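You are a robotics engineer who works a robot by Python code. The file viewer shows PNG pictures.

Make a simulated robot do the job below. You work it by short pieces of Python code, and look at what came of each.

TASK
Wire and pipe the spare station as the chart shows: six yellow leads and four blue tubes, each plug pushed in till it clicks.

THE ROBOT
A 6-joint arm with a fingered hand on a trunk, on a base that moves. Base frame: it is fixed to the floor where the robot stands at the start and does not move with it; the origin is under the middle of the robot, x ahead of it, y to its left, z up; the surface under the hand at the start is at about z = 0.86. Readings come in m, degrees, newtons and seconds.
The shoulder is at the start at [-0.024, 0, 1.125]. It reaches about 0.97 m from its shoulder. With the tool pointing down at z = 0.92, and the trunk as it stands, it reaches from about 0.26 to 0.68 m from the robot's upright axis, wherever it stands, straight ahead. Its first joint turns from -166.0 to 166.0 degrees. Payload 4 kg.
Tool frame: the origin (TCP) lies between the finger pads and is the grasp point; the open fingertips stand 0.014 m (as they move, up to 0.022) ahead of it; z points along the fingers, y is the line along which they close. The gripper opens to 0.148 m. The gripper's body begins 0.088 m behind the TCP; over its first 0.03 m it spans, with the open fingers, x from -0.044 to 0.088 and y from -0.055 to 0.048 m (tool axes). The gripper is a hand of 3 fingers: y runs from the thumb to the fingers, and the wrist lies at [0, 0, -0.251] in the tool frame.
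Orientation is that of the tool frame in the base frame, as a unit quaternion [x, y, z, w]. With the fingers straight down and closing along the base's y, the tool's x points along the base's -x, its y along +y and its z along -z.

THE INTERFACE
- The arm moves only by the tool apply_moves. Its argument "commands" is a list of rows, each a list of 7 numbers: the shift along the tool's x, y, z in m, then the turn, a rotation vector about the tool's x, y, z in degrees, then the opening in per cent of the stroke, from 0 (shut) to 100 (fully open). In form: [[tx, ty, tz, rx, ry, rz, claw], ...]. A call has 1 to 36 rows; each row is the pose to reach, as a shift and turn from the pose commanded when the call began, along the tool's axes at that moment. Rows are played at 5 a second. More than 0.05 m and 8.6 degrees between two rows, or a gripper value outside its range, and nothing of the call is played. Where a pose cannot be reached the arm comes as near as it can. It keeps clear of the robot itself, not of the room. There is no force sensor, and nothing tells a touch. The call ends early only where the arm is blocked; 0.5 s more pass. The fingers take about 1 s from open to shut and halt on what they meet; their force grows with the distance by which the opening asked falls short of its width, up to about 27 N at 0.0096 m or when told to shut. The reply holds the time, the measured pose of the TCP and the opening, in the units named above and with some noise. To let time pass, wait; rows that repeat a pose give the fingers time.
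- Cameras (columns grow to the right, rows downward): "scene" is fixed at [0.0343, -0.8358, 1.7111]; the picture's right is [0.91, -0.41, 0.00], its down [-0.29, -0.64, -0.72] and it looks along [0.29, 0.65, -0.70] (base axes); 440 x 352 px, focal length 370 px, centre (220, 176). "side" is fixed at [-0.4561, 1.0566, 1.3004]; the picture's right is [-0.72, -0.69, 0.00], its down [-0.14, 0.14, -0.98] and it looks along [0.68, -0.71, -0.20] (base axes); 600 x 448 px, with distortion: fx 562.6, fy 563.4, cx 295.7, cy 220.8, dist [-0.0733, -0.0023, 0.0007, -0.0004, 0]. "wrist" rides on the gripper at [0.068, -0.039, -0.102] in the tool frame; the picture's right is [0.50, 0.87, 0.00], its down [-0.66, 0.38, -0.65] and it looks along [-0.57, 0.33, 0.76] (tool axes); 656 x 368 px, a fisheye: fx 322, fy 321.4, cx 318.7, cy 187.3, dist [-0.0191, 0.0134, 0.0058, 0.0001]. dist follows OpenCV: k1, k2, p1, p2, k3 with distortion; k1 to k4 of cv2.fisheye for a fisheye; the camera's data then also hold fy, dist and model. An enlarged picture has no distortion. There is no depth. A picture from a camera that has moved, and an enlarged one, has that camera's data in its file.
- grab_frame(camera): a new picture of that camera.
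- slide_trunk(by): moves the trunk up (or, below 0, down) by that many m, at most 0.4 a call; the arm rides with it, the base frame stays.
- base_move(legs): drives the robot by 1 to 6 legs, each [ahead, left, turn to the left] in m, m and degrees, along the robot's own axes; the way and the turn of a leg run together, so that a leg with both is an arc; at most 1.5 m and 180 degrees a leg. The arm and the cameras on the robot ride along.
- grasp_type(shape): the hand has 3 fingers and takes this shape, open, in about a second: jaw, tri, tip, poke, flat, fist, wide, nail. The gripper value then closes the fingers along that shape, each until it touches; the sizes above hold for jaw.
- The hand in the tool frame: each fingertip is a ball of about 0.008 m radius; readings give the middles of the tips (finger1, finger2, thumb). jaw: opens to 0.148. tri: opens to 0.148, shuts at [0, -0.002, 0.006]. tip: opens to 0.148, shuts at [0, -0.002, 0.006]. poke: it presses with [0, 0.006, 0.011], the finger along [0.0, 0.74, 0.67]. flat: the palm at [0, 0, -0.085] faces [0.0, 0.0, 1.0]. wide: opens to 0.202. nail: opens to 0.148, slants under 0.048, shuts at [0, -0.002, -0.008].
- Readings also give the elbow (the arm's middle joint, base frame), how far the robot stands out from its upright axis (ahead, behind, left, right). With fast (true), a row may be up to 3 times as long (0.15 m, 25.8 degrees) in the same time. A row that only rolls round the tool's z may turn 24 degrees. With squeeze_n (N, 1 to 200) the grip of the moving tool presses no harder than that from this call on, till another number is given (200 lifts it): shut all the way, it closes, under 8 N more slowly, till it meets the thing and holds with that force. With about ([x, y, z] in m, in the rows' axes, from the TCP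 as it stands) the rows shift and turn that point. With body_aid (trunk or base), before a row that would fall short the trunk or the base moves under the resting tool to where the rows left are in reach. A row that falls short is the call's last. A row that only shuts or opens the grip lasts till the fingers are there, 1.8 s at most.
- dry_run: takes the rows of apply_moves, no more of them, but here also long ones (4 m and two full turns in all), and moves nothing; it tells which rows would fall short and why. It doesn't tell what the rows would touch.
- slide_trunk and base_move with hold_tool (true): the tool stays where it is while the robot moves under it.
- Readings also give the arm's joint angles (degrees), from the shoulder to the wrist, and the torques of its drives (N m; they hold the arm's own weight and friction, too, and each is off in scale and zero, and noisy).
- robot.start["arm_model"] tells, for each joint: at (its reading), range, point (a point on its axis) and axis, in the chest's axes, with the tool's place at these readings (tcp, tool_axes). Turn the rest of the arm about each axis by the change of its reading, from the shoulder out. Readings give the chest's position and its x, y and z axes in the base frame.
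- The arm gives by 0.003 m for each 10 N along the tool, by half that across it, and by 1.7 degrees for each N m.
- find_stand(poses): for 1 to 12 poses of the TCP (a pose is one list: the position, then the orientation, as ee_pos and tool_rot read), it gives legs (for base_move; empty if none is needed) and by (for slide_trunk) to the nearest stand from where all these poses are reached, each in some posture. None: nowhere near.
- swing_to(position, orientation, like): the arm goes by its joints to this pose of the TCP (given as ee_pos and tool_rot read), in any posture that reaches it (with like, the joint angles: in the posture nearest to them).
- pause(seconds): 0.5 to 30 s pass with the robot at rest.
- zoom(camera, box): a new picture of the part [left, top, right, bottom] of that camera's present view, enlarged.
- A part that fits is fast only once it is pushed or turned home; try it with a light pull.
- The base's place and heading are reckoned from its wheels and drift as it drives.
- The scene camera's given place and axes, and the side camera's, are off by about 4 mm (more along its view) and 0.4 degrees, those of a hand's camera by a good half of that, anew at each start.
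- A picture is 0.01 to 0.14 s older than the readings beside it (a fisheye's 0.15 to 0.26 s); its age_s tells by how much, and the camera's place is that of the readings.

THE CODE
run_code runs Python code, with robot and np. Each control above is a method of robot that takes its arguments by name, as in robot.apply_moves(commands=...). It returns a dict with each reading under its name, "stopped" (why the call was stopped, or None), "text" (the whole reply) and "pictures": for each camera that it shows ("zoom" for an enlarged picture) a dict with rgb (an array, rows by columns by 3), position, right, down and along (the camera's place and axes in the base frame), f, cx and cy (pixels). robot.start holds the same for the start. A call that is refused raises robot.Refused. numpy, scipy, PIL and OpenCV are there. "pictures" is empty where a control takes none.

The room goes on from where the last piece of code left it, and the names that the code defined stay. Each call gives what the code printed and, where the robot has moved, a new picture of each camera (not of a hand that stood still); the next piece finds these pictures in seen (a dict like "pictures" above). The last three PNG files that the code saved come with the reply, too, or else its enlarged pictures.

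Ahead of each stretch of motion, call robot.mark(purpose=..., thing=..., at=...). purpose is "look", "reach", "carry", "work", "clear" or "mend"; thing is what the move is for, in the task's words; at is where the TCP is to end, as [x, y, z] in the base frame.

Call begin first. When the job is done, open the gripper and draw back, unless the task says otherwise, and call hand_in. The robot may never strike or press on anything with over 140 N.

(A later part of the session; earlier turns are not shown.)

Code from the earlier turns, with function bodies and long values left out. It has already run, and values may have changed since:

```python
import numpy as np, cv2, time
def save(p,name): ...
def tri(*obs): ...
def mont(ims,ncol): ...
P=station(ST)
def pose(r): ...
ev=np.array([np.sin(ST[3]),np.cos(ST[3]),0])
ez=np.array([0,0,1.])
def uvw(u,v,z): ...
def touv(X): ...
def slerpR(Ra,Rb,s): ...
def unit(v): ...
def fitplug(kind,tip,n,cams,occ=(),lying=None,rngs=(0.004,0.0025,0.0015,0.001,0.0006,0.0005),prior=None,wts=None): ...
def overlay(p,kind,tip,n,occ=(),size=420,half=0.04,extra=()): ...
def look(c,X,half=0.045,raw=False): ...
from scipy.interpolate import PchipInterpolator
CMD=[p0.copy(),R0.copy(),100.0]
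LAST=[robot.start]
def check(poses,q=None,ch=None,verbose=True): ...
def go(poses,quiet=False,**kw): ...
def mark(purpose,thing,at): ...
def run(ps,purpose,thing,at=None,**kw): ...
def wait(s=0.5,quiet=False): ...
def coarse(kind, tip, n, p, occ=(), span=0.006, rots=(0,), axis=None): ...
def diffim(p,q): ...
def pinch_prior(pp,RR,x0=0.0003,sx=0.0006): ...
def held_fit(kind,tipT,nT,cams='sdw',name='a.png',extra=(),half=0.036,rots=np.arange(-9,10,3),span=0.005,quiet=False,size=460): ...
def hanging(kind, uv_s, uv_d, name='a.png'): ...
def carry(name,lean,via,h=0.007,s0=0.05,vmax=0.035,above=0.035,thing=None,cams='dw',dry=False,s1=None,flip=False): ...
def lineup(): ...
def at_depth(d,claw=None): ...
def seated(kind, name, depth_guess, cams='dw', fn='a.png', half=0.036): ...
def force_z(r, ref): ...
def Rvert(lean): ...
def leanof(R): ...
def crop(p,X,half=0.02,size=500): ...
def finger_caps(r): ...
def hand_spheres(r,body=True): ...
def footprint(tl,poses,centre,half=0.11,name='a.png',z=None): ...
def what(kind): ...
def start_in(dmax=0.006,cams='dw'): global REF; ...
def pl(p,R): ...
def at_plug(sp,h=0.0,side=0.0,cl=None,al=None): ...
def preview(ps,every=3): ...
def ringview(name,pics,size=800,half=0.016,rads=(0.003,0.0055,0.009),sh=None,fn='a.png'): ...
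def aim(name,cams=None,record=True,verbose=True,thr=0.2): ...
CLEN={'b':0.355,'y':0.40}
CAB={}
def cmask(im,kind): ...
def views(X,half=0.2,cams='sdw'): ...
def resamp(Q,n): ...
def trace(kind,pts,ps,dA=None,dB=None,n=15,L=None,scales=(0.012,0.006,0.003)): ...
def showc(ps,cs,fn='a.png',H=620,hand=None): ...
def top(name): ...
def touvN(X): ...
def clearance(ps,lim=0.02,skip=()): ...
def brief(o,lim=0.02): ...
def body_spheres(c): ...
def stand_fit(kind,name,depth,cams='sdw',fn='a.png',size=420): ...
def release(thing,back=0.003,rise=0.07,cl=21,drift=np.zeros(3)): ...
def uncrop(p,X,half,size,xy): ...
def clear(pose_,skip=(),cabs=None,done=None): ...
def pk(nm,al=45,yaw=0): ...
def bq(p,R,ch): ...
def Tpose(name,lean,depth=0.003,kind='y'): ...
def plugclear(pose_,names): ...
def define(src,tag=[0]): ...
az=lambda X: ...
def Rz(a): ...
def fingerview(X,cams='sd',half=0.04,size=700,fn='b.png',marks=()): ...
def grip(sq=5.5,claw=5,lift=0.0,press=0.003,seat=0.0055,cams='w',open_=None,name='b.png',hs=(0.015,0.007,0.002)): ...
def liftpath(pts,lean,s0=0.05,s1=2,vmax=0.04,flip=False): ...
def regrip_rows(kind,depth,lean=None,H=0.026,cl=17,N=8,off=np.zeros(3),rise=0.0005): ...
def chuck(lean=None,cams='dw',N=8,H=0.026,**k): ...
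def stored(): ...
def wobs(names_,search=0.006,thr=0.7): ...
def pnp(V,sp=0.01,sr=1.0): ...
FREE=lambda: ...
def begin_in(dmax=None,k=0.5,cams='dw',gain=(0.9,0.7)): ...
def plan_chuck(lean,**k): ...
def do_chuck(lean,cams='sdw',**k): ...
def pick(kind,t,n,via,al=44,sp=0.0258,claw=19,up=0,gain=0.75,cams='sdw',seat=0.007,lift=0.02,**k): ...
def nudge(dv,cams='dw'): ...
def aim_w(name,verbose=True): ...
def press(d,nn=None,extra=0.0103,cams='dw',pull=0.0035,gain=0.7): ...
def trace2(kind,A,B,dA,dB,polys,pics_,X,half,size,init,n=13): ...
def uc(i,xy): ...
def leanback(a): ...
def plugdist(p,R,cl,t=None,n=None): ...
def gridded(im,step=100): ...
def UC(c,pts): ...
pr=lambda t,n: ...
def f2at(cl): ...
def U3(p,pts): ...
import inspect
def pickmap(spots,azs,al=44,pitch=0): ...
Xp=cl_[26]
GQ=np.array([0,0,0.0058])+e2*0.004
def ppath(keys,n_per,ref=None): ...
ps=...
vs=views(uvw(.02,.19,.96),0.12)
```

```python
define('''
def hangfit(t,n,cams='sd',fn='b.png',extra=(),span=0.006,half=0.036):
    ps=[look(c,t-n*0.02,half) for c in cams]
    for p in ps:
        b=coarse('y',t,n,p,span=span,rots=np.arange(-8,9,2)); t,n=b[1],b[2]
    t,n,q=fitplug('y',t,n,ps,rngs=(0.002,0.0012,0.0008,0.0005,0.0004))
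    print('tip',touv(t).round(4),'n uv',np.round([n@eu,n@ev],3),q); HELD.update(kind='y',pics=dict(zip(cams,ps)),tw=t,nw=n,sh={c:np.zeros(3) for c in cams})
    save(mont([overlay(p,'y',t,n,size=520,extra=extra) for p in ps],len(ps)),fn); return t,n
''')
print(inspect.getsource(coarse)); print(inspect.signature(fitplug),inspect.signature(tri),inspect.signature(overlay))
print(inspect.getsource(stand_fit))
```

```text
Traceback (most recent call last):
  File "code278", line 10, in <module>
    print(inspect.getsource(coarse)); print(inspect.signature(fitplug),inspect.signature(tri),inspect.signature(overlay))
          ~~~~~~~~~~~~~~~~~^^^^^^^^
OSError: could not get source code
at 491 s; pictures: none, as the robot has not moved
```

```python
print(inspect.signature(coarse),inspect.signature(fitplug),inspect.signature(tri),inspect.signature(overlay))
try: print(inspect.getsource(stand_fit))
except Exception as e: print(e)
define('''
def tri2(pcs):
    A=np.zeros((3,3)); b=np.zeros(3)
    for p,xy in pcs:
        d=unit(p['along']+p['right']*(xy[0]-p['cx'])/p['f']+p['down']*(xy[1]-p['cy'])/p['f']); M=np.eye(3)-np.outer(d,d); A+=M; b+=M@p['position']
    return np.linalg.solve(A,b)
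''')
k=vs[0]['rgb'].shape[0]/551; k1=vs[1]['rgb'].shape[0]/551; print(vs[0]['rgb'].shape,vs[1]['rgb'].shape)
ta=tri2([(vs[0],np.array([282,370])*k),(vs[1],np.array([275,471])*k1)]); tb=tri2([(vs[0],np.array([290,270])*k),(vs[1],np.array([272,355])*k1)])
print(touv(ta).round(4),touv(tb).round(4),np.linalg.norm(ta-tb))
th,nh_=hangfit(ta,unit(ta-tb)); print('cage',touv(CMD[0]+CMD[1]@[0,0,0.007]).round(4),'S5',touv(P['S5']).round(4))
```

```text
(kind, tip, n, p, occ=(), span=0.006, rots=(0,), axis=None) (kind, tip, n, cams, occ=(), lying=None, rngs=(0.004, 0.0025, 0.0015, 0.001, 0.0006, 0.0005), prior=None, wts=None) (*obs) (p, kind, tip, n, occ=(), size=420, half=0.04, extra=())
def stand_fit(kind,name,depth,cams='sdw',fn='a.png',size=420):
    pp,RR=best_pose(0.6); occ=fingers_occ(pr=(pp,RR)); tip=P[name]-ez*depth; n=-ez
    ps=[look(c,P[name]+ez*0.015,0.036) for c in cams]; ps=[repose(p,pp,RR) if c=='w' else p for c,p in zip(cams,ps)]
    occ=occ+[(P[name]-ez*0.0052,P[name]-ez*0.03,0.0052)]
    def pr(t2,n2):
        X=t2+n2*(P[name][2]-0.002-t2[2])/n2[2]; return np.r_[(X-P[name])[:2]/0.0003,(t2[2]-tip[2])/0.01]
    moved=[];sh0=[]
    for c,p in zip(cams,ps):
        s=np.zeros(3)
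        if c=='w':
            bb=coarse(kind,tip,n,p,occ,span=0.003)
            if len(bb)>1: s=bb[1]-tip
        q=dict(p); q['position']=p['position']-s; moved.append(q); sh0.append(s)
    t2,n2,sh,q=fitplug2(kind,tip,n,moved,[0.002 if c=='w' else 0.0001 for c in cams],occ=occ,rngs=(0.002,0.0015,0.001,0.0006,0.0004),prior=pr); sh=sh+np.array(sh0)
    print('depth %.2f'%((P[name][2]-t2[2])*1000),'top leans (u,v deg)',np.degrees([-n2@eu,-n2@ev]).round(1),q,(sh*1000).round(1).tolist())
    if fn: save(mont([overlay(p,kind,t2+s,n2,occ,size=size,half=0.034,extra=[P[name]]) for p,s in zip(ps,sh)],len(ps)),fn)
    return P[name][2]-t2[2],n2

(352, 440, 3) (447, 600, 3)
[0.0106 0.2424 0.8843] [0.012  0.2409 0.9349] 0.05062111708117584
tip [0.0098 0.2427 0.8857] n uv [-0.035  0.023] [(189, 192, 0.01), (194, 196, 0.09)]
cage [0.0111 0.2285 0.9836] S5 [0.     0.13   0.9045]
at 491 s; pictures: b.png
```

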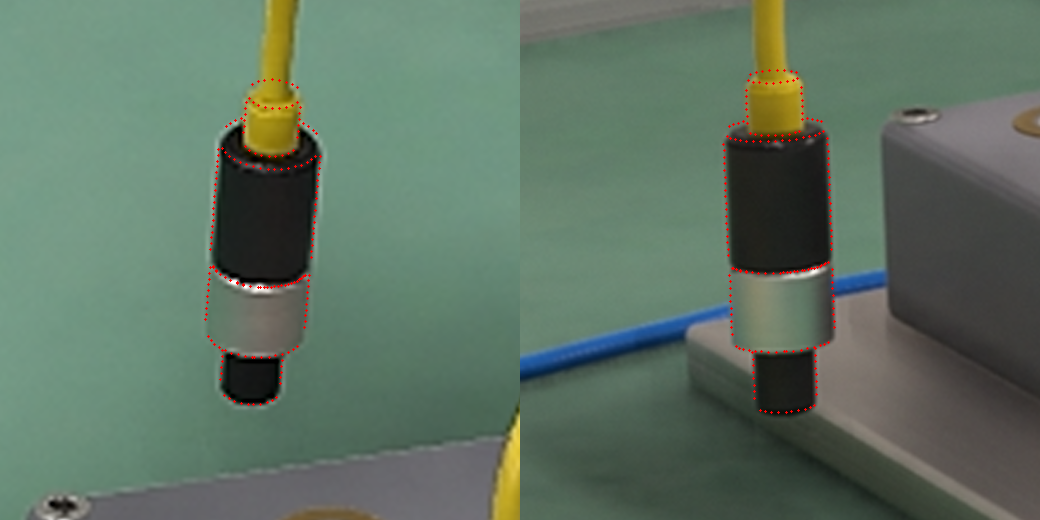

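```python
GC=np.array([0,0,0.007]); RV=Rvert(235)
ps=ppath([(uvw(.010,.230,.9535),RV)],[6],ref=GC)
# ease in and out
p0,R0=CMD[0]+CMD[1]@GC,CMD[1].copy(); p1=uvw(.010,.230,.9535); ps=[]
for kz,kr in zip((0.05,0.2,0.45,0.7,0.88,0.97,1.0),(0.15,0.45,0.75,0.95,1,1,1)):
    R=slerpR(R0,RV,kr); ps.append((p0+(p1-p0)*kz-R@GC,R,0))
clearance(ps,skip=('cS5',)); r=run(ps,'mend','yellow lead plug of S5')
th,nh_=hangfit(uvw(.006,.25,.860),unit(-ez+ev*0.05),span=0.008)
vs=views(uvw(.01,.23,.93),0.08); showc(vs,[],'a.png')
```

```text
clear mm(row): 
rows 7 margin 39 maxstep 5 err 0.0000 q end [-26.  41.  72.  -4.  60. -19.] min|q6| 60
t 492.6 stop None uvz [0.0097 0.2305 0.9607] err(world mm) [-0.2  0.5  0.2] rot [ 0.06 -0.15 -0.32] gap 0.0
  tips [[6.6, 1.1, 6.8], [-8.2, 6.4, 7.6], [0.4, -7.0, 7.0]] q [-25.6, 40.6, 0.0, 72.3, -3.7, 60.0, -18.3] tq [-1.75, -22.72, -0.13, -6.5, 0.03, 0.02, 0.1]
tip [0.0029 0.2573 0.8614] n uv [-0.031  0.062] [(183, 192, 0.02), (194, 196, 0.07)]
at 495 s; pictures: scene, wrist, side, b.png, a.png
```

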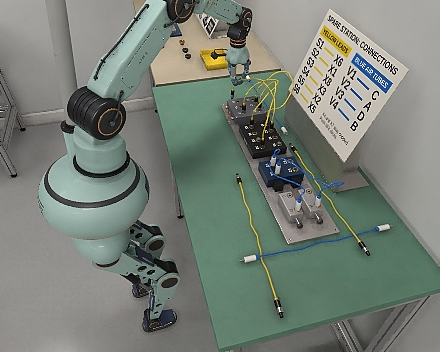

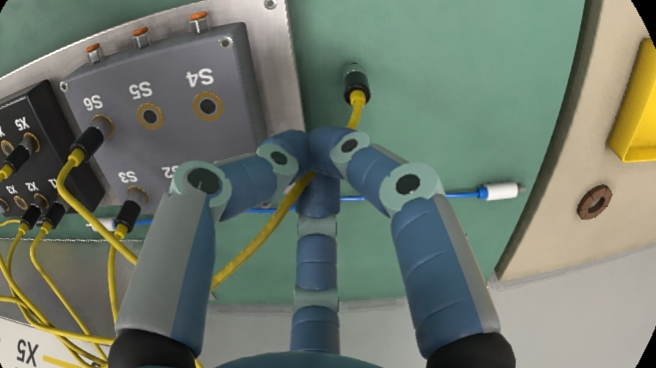

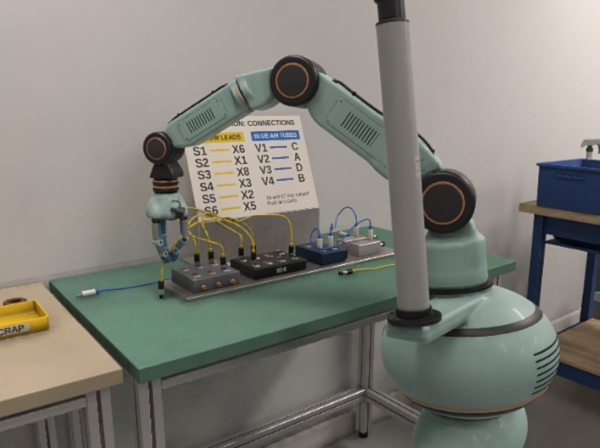

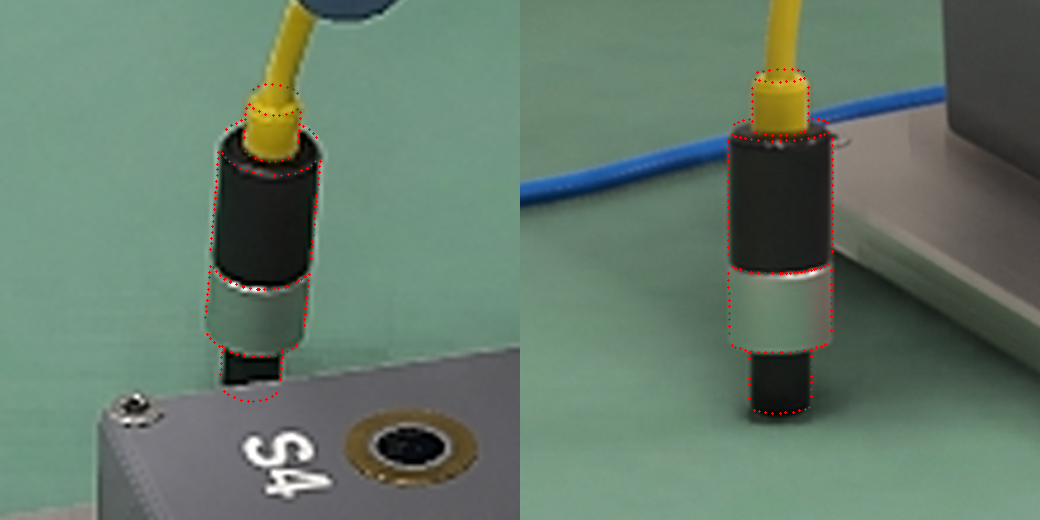

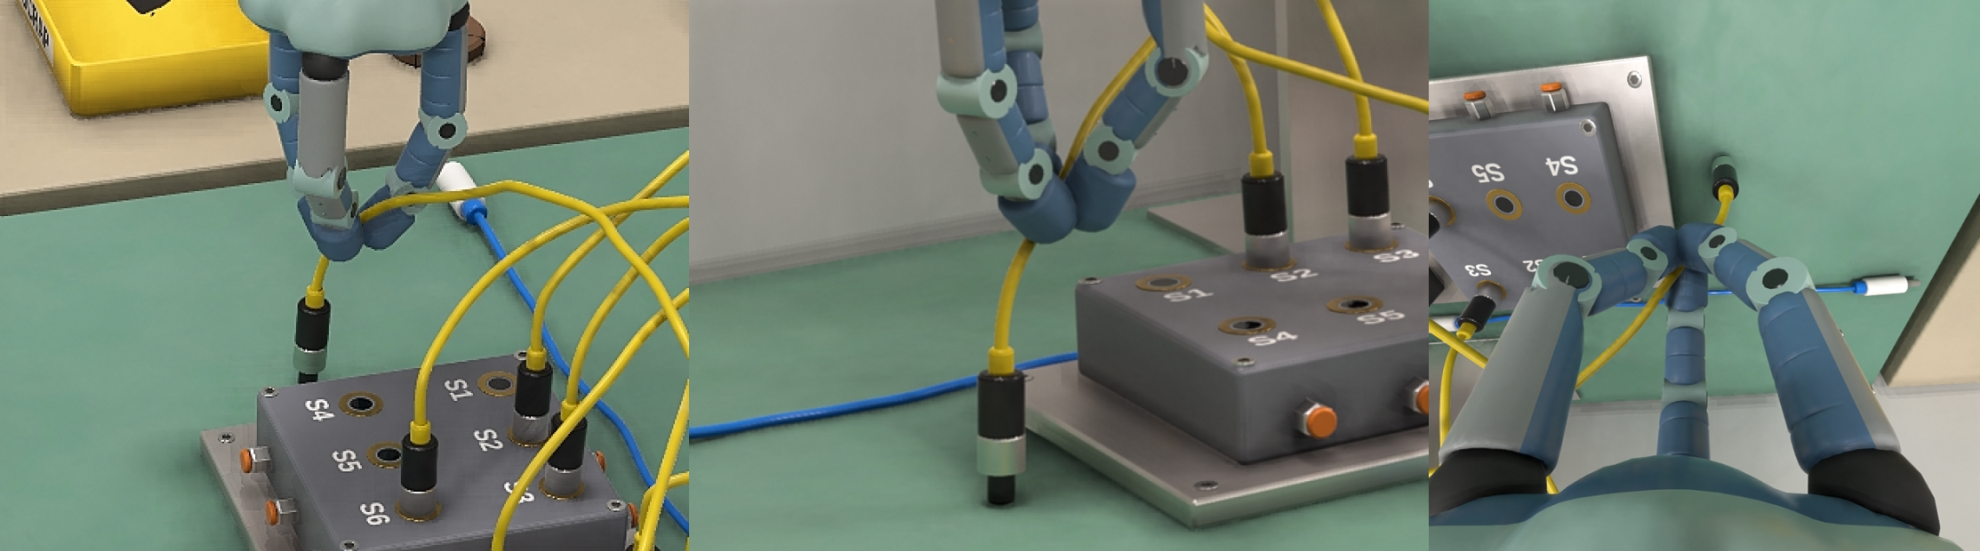

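```python
c0=CMD[0]+CMD[1]@GC; rear=uvw(.003,.2573,.8596)+unit(c0-uvw(.003,.2573,.8596))*0.05; dirn=unit(rear-c0); print(touv(c0),touv(rear))
ps=[(c0-ez*0.0015-RV@GC,RV,0),(c0-ez*0.002-RV@GC,RV,4)]+[(c0-ez*0.002+dirn*s-RV@GC,RV,4) for s in (0.002,0.005,0.008)]
r=run(ps,'mend','yellow lead plug of S5')
vs=views(uvw(.01,.24,.915),0.06); showc(vs,[],'a.png')
```

```text
[0.01   0.23   0.9535] [0.00657003 0.24337686 0.90748947]
rows 5 margin 55 maxstep 0 err 0.0000 q end [-26.  41.  72.  -4.  60. -18.] min|q6| 60
t 500.6 stop None uvz [0.0095 0.2333 0.9505] err(world mm) [ 0.3  1.  -0.3] rot [ 0.06 -0.15 -0.32] gap 0.0058
  tips [[8.6, 5.0, 6.3], [-10.7, 4.9, 6.4], [0.7, -11.8, 5.8]] q [-25.8, 41.5, 0.0, 72.3, -3.7, 59.2, -18.0] tq [-1.65, -21.86, 0.25, -5.9, 0.17, 0.0, -0.02]
at 501 s; pictures: scene, wrist, side, a.png
```

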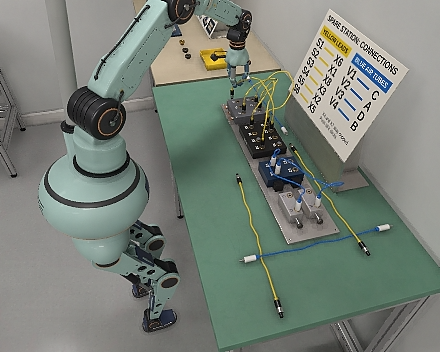

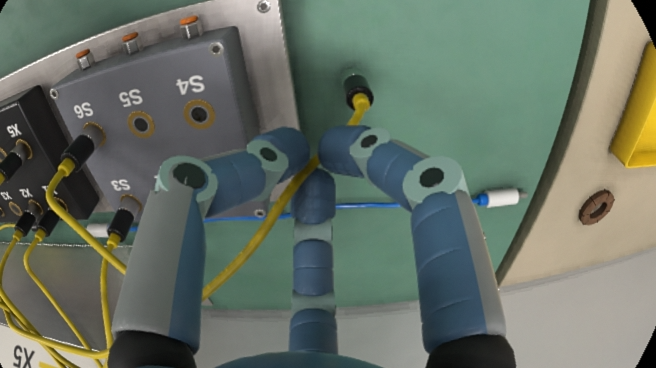

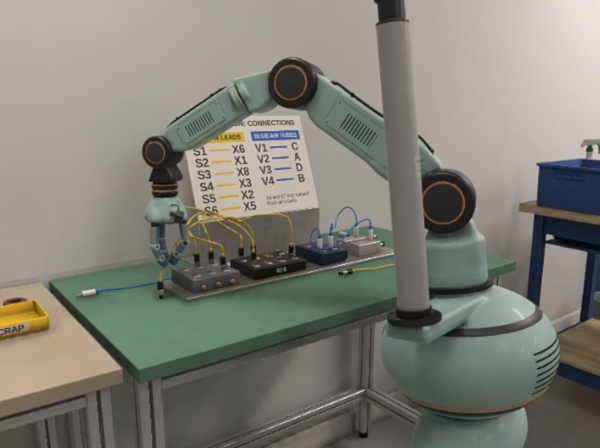

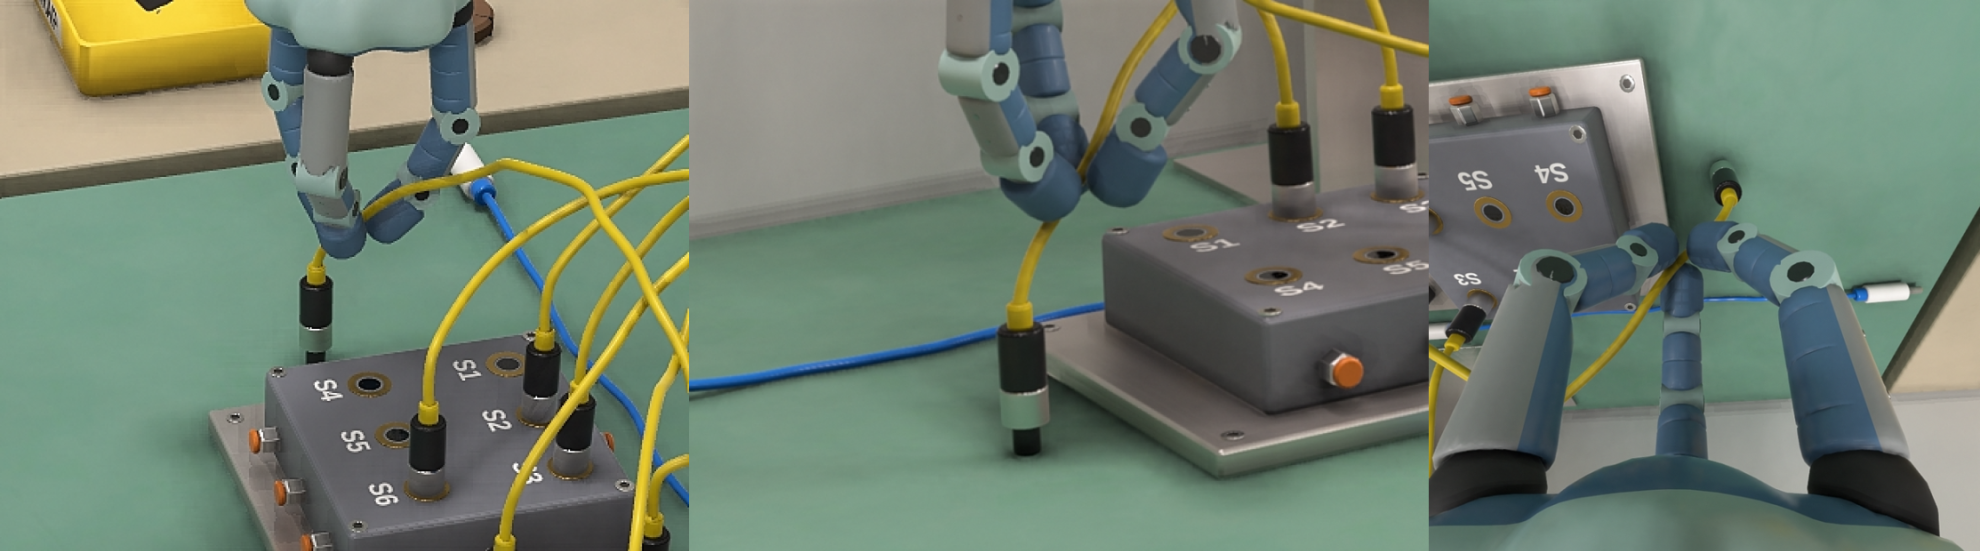

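```python
th,nh_=hangfit(uvw(.003,.2573,.860),-ez,span=0.004)
pp,RR=pose(LAST[0]); cg=pp+RR@GC; rr=th-nh_*0.05; print('relief top',touv(rr).round(4),'cage',touv(cg).round(4),'chord',np.linalg.norm(cg-rr))
w=look('w',cg+(rr-cg)*0.3,0.04); save(w['rgb'],'a.png')
```

```text
tip [0.0027 0.2574 0.8613] n uv [ 0.009 -0.02 ] [(181, 192, 0.01), (191, 194, 0.09)]
relief top [0.0022 0.2584 0.9113] cage [0.0096 0.2333 0.9435] chord 0.04150470637676841
at 501 s; pictures: b.png, a.png
```

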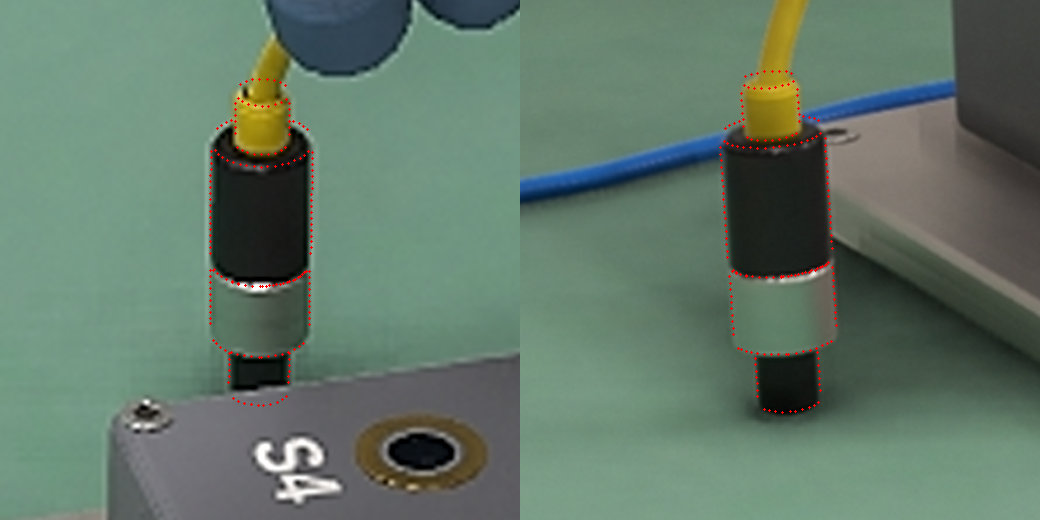

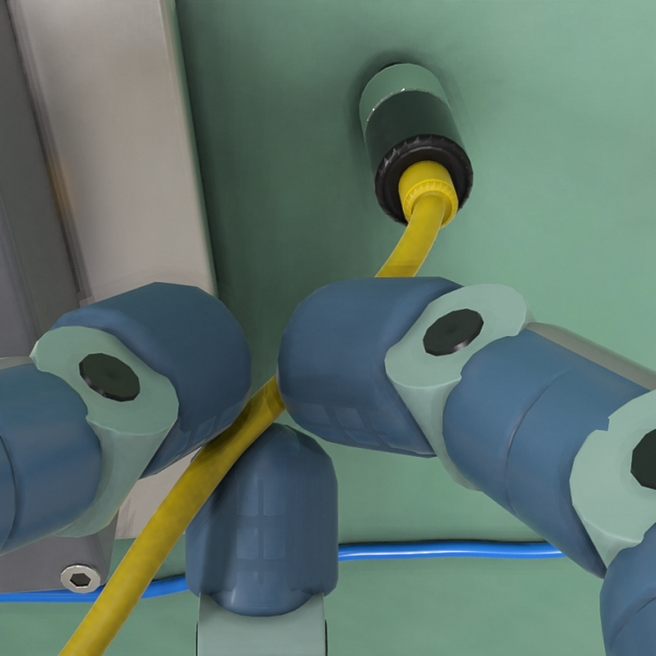

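```python
pts=[uvw(.0087,.2355,.9405),uvw(.0075,.2395,.9372),uvw(.0063,.2435,.9335),uvw(.0052,.247,.930),uvw(.0044,.250,.927),uvw(.004,.251,.926)]
r=run([(x-RV@GC,RV,4) for x in pts],'mend','yellow lead plug of S5')
th,nh_=hangfit(th,nh_,span=0.004)
pp,RR=pose(LAST[0]); cg=pp+RR@GC; rr=th-nh_*0.05; print('relief top',touv(rr).round(4),'cage',touv(cg).round(4),'chord',np.linalg.norm(cg-rr))
vs=[look(c,rr,0.045) for c in 'sdw']; showc(vs,[],'a.png')
```

```text
rows 6 margin 56 maxstep 1 err 0.0000 q end [-27.  44.  71.  -4.  59. -16.] min|q6| 59
t 502.1 stop None uvz [0.0045 0.2518 0.9341] err(world mm) [0.6 0.7 1.1] rot [ 0.06 -0.15 -0.32] gap 0.0057
  tips [[8.6, 5.0, 6.3], [-10.7, 5.7, 6.6], [0.7, -11.8, 5.8]] q [-27.5, 44.0, 0.0, 70.7, -4.0, 58.4, -16.3] tq [-1.53, -22.16, -0.28, -6.17, -0.03, 0.04, 0.16]
tip [0.0024 0.2604 0.8614] n uv [0.087 0.183] [(121, 188, 0.02), (75, 194, 0.09)]
relief top [-0.0019  0.2512  0.9104] cage [0.0045 0.2518 0.9271] chord 0.017939459967203402
at 502 s; pictures: scene, wrist, side, b.png, a.png
```

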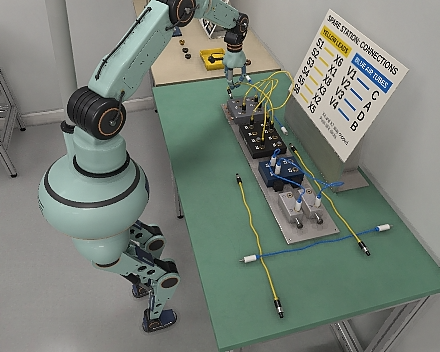

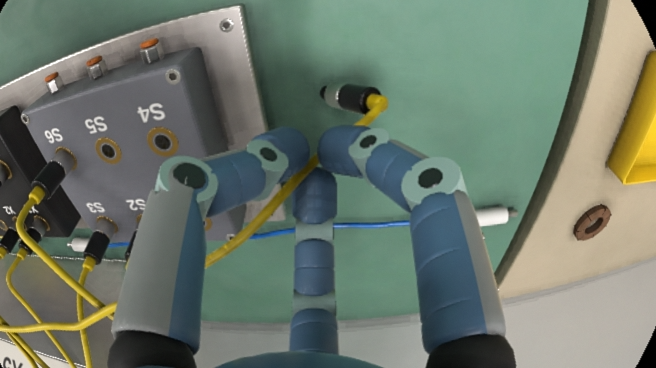

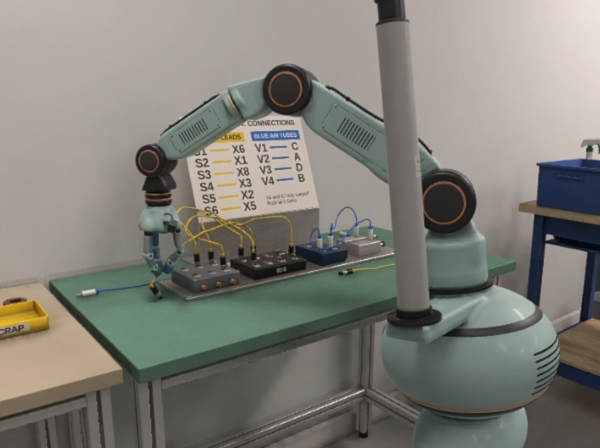

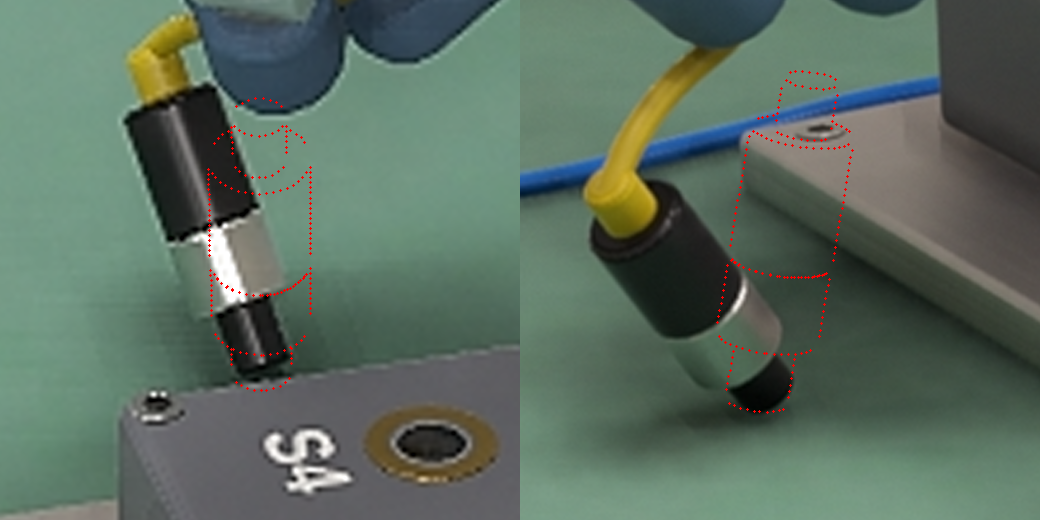

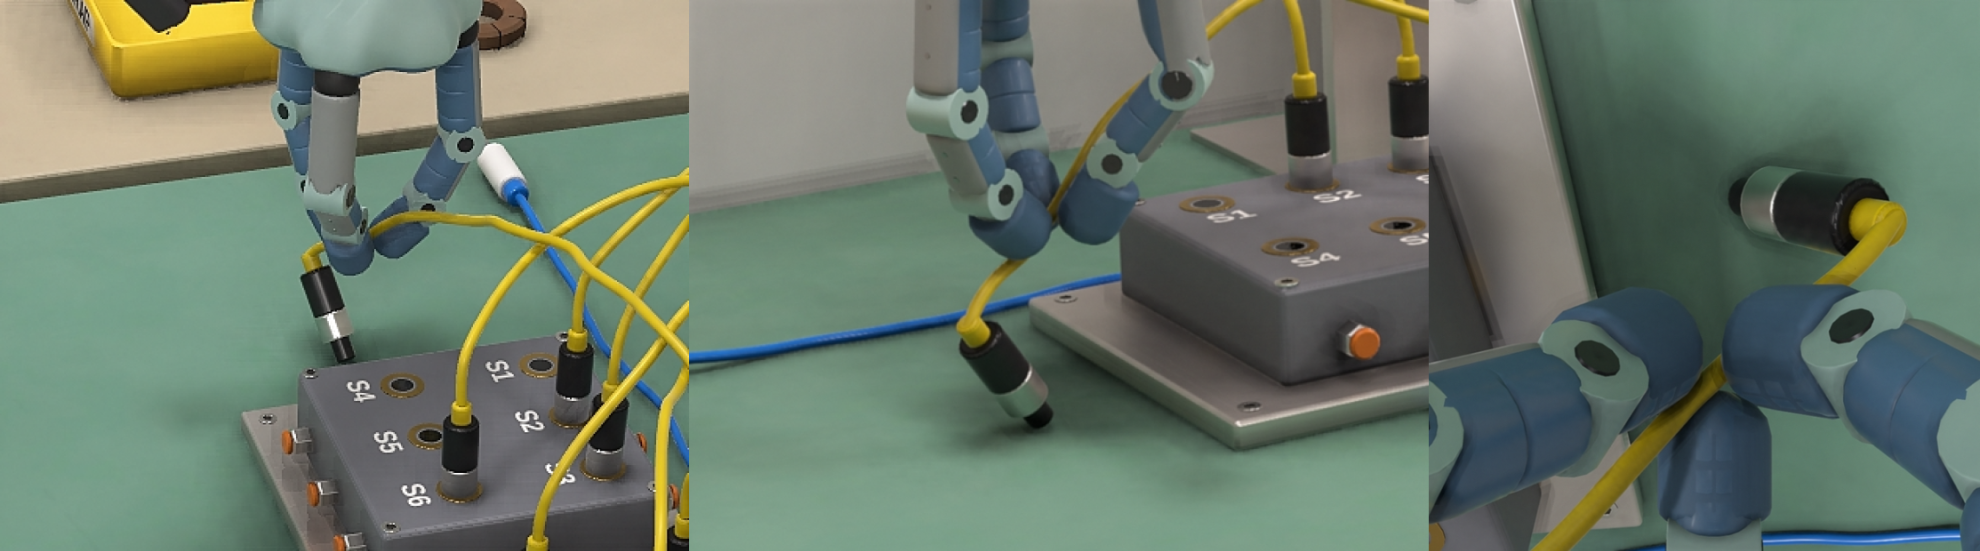

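```python
Xv=uvw(.07,.09,.97); TP={c:look(c,Xv,0.2) for c in 'sd'}
save(mont([gridded(crop(TP[c],Xv,0.2,950)) for c in 'sd'],2),'a.png'); print(CLEN)
```

```text
{'b': 0.355, 'y': 0.4}
at 502 s; pictures: a.png
```

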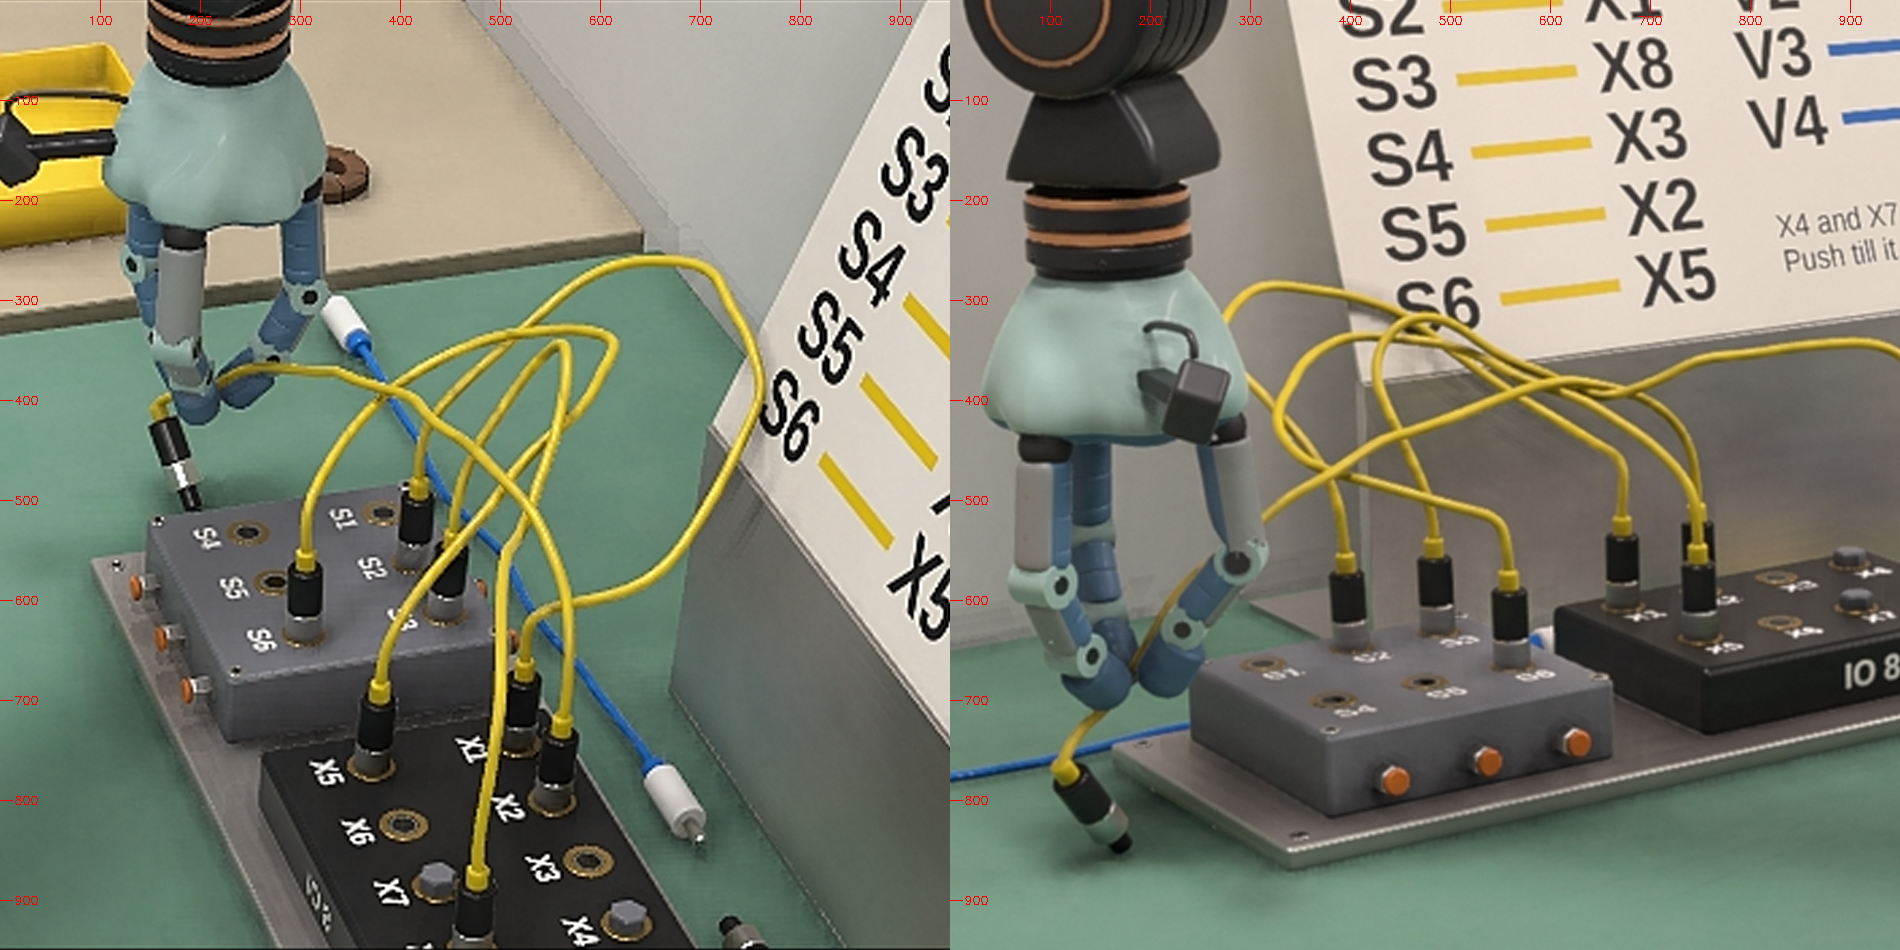

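```python
top=lambda nm: P[nm]+ez*0.040
pl={'X5':dict(s=[[(312,490),(335,445),(380,400),(440,362),(500,335),(560,328),(600,333),(613,350),(600,380),(560,420),(510,480),(460,535),(415,590),(390,640)]],
              d=[[(553,535),(535,515),(480,497),(420,485),(370,465),(338,438),(328,410),(340,375),(370,347),(420,335),(480,340),(550,357),(620,390),(680,430),(725,480)]]),
    'S3':dict(s=[[(462,470),(490,415),(530,365),(558,342),(568,360),(565,410),(550,460),(530,510),(507,550),(500,620),(495,720),(487,800)]],
              d=[[(478,495),(455,450),(430,395),(428,360),(445,325),(470,317),(510,335),(560,365),(620,392),(670,395),(710,378),(750,358),(830,347),(910,342)]]),
    'X1':dict(s=[[(425,430),(460,390),(520,330),(570,285),(630,260),(690,265),(725,290),(752,350),(760,400),(740,460),(705,530),(665,575),(610,597),(550,607),(530,625)]],
              d=[[(388,490),(360,450),(325,405),(300,378),(277,315),(305,288),(350,287),(420,305),(560,390),(620,428),(660,452),(672,480)]])}
ends={'X5':('S6','X5',[uvw(.01,.11,.97),uvw(.06,.15,.985),uvw(.10,.10,1.02),uvw(.05,.03,1.01)]),'S3':('S3','X8',[uvw(.07,.11,.99),uvw(.08,.09,1.03),uvw(.04,.0,1.0),uvw(.0,-.1,1.01)]),'X1':('S2','X1',[uvw(.09,.16,.99),uvw(.16,.15,1.03),uvw(.18,.08,1.02),uvw(.11,.02,.97)])}
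for k in pl:
    a,b,init=ends[k]; C=trace2('y',top(a),top(b),ez,ez,pl[k],TP,Xv,0.2,950,init,n=15); CAB[k]=C
    print(k,'len %.3f'%np.linalg.norm(np.diff(C,axis=0),axis=1).sum(),touvN(C[::9]).round(3).tolist())
showc([TP['s'],TP['d']],[CAB[k] for k in pl],'a.png',H=750)
cab={k:v for k,v in CAB.items() if k!='S5'}
pickmap([(-.005,.27,.867),(-.005,.28,.867),(.01,.28,.867),(-.02,.28,.867)],range(50,111,10),al=46)
```

```text
X5 len 0.399 [[0.0, 0.09, 0.945], [0.01, 0.108, 0.973], [0.039, 0.136, 0.979], [0.076, 0.147, 0.991], [0.109, 0.134, 1.007], [0.126, 0.1, 1.019], [0.107, 0.066, 1.019], [0.075, 0.042, 1.011], [0.043, 0.022, 0.995], [0.013, 0.007, 0.972]]
S3 len 0.398 [[0.062, 0.09, 0.945], [0.071, 0.098, 0.981], [0.094, 0.098, 1.014], [0.097, 0.071, 1.03], [0.081, 0.04, 1.008], [0.057, 0.009, 0.995], [0.039, -0.023, 1.01], [0.022, -0.06, 1.014], [0.009, -0.097, 1.011], [0.001, -0.116, 0.977]]
X1 len 0.432 [[0.062, 0.13, 0.945], [0.074, 0.135, 0.98], [0.109, 0.143, 1.006], [0.148, 0.153, 1.02], [0.181, 0.135, 1.022], [0.174, 0.105, 1.038], [0.173, 0.061, 1.023], [0.154, 0.026, 0.999], [0.122, 0.0, 0.975], [0.073, -0.002, 0.966]]
(-0.005, 0.27, 0.867) 50:S1(m11) 60:S1(m38) 70:S3(m42) 80:S6(m47) 90:S10(m53) 100:cX55(m60) 110:cS3-3(m59)
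(-0.005, 0.28, 0.867) 50:plate8(m10) 60:plate10(m37) 70:S10(m43) 80:S10(m48) 90:S10(m54) 100:cX58(m61) 110:cS31(m59)
(0.01, 0.28, 0.867) 50:plate8(m14) 60:plate10(m42) 70:S10(m46) 80:S10(m51) 90:S10(m57) 100:cX53(m65) 110:cS3-9(m57)
(-0.02, 0.28, 0.867) 50:plate8(m6) 60:plate10(m33) 70:S11(m40) 80:S10(m45) 90:S10(m51) 100:S10(m58) 110:cX56(m61)
at 502 s; pictures: a.png
```

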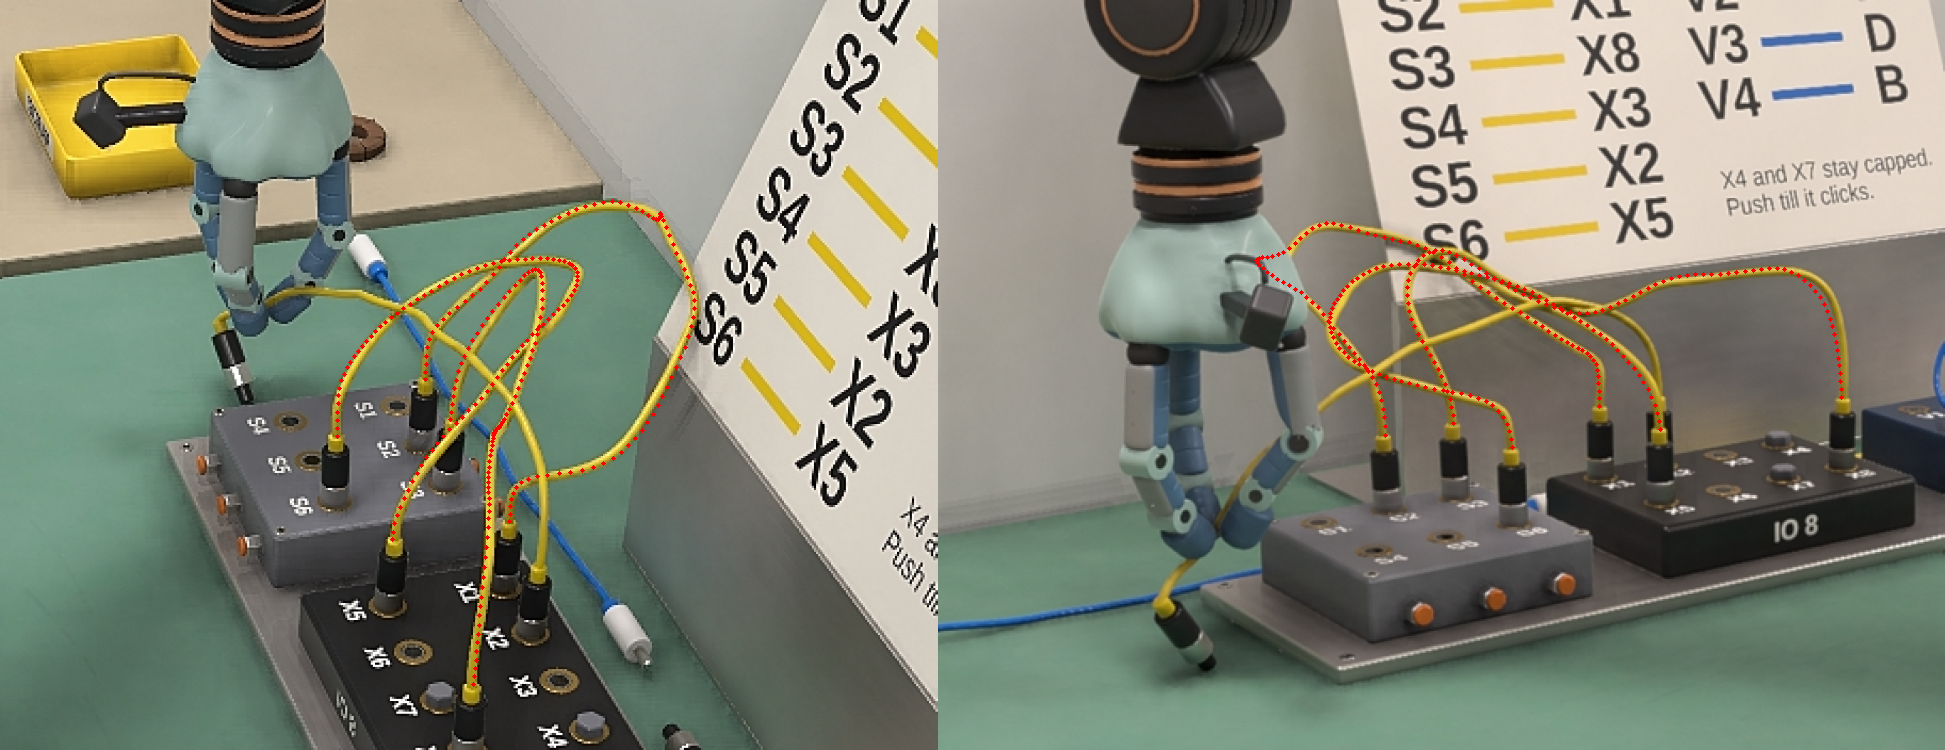

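```python
c0=CMD[0]+CMD[1]@GC
pts=[c0,uvw(.0045,.253,.934),uvw(.005,.260,.946),uvw(.006,.271,.953),uvw(.007,.282,.954),uvw(.008,.288,.952),uvw(.008,.289,.949)]
r=run([(x-RV@GC,RV,0) for x in pts],'mend','yellow lead plug of S5',squeeze_n=8)
th,nh_=hangfit(uvw(.001,.312,.863),-ez,span=0.008)
vs=views(uvw(.02,.2,.94),0.14,'sd'); showc(vs,[],'a.png')
```

```text
rows 7 margin 49 maxstep 3 err 0.0000 q end [-30.  47.  61.  -4.  66. -14.] min|q6| 59
t 503.9 stop None uvz [0.0073 0.2896 0.9552] err(world mm) [-0.6  0.7 -0.8] rot [ 0.17 -0.19 -0.21] gap 0.0
  tips [[6.3, 3.9, 6.9], [-7.2, 4.5, 7.1], [0.1, -7.1, 7.1]] q [-30.1, 47.0, 0.0, 61.3, -4.1, 65.0, -14.0] tq [-2.15, -23.18, -0.43, -6.75, 0.31, -0.11, -0.01]
tip [1.000e-04 2.989e-01 8.599e-01] n uv [-0.155 -0.147] [(120, 194, 0.03), (65, 196, 0.09)]
at 504 s; pictures: scene, wrist, side, b.png, a.png
```

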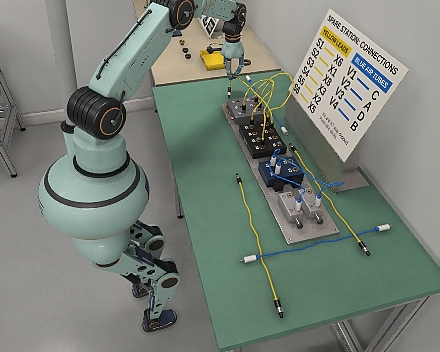

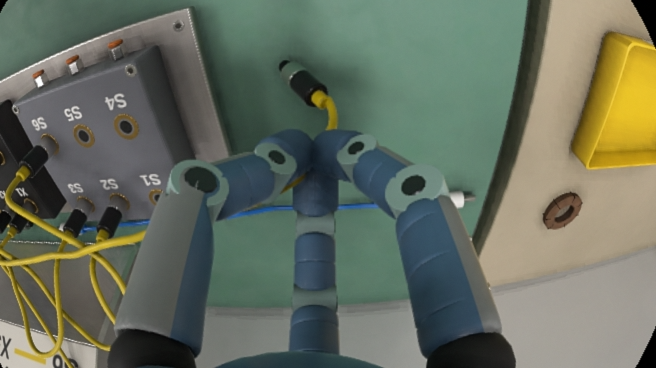

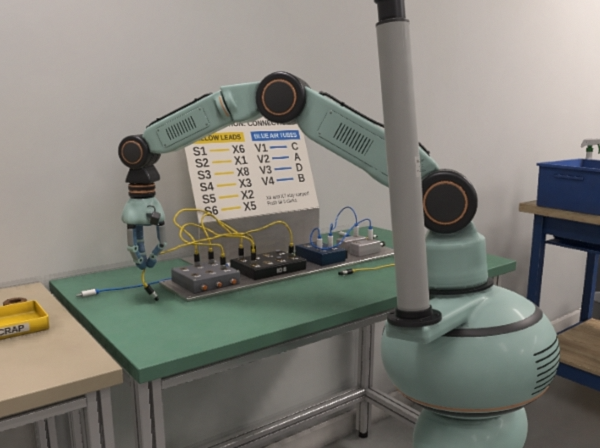

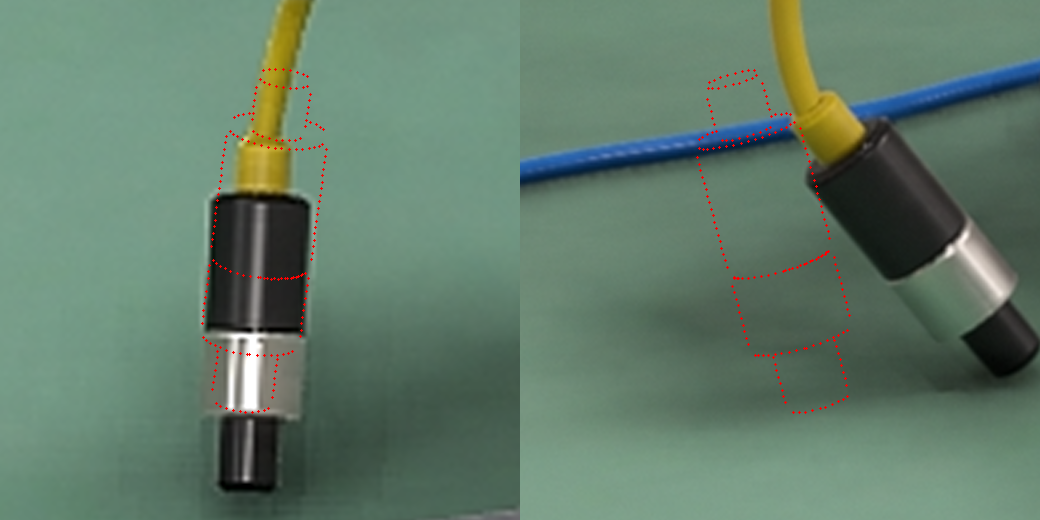

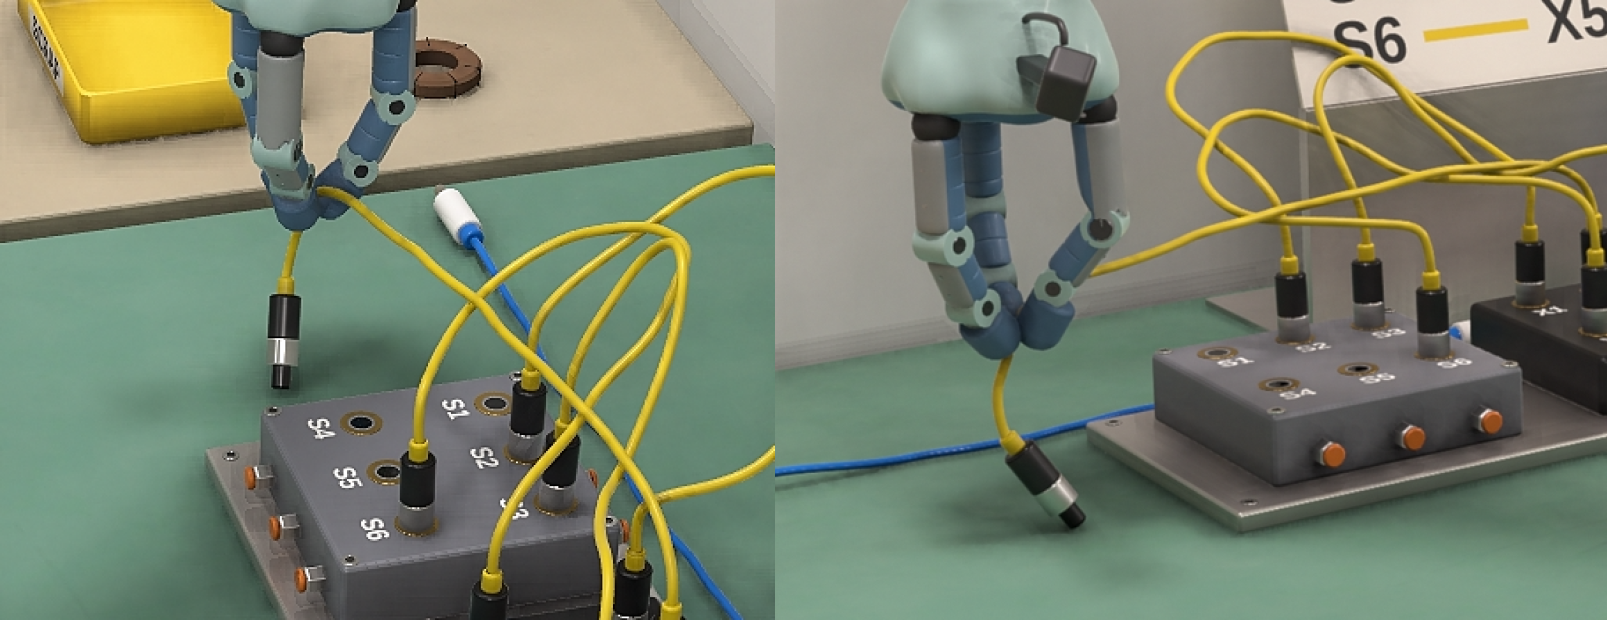

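```python
k=vs[0]['rgb'].shape[0]/620; k1=vs[1]['rgb'].shape[0]/620
ta=tri2([(vs[0],np.array([281,387])*k),(vs[1],np.array([1079-775,522])*k1)]); tb=tri2([(vs[0],np.array([286,279])*k),(vs[1],np.array([1008-775,435])*k1)])
print(touv(ta).round(4),touv(tb).round(4),np.linalg.norm(ta-tb))
th,nh_=hangfit(ta,unit(ta-tb),span=0.003)
pp,RR=pose(LAST[0]); cg=pp+RR@GC; rr=th-nh_*0.05; print('relief top',touv(rr).round(4),'cage',touv(cg).round(4),'chord',np.linalg.norm(cg-rr))
v2=[look(c,cg,0.035) for c in 'sdw']; showc(v2,[],'a.png')
```

```text
[-0.0069  0.2702  0.8627] [0.0021 0.296  0.9042] 0.0495967514155155
tip [-0.0073  0.271   0.8629] n uv [-0.194 -0.52 ] [(196, 200, 0.0), (190, 196, 0.09)]
relief top [0.0024 0.297  0.9045] cage [0.0073 0.2896 0.9482] chord 0.04463736134505647
at 504 s; pictures: b.png, a.png
```

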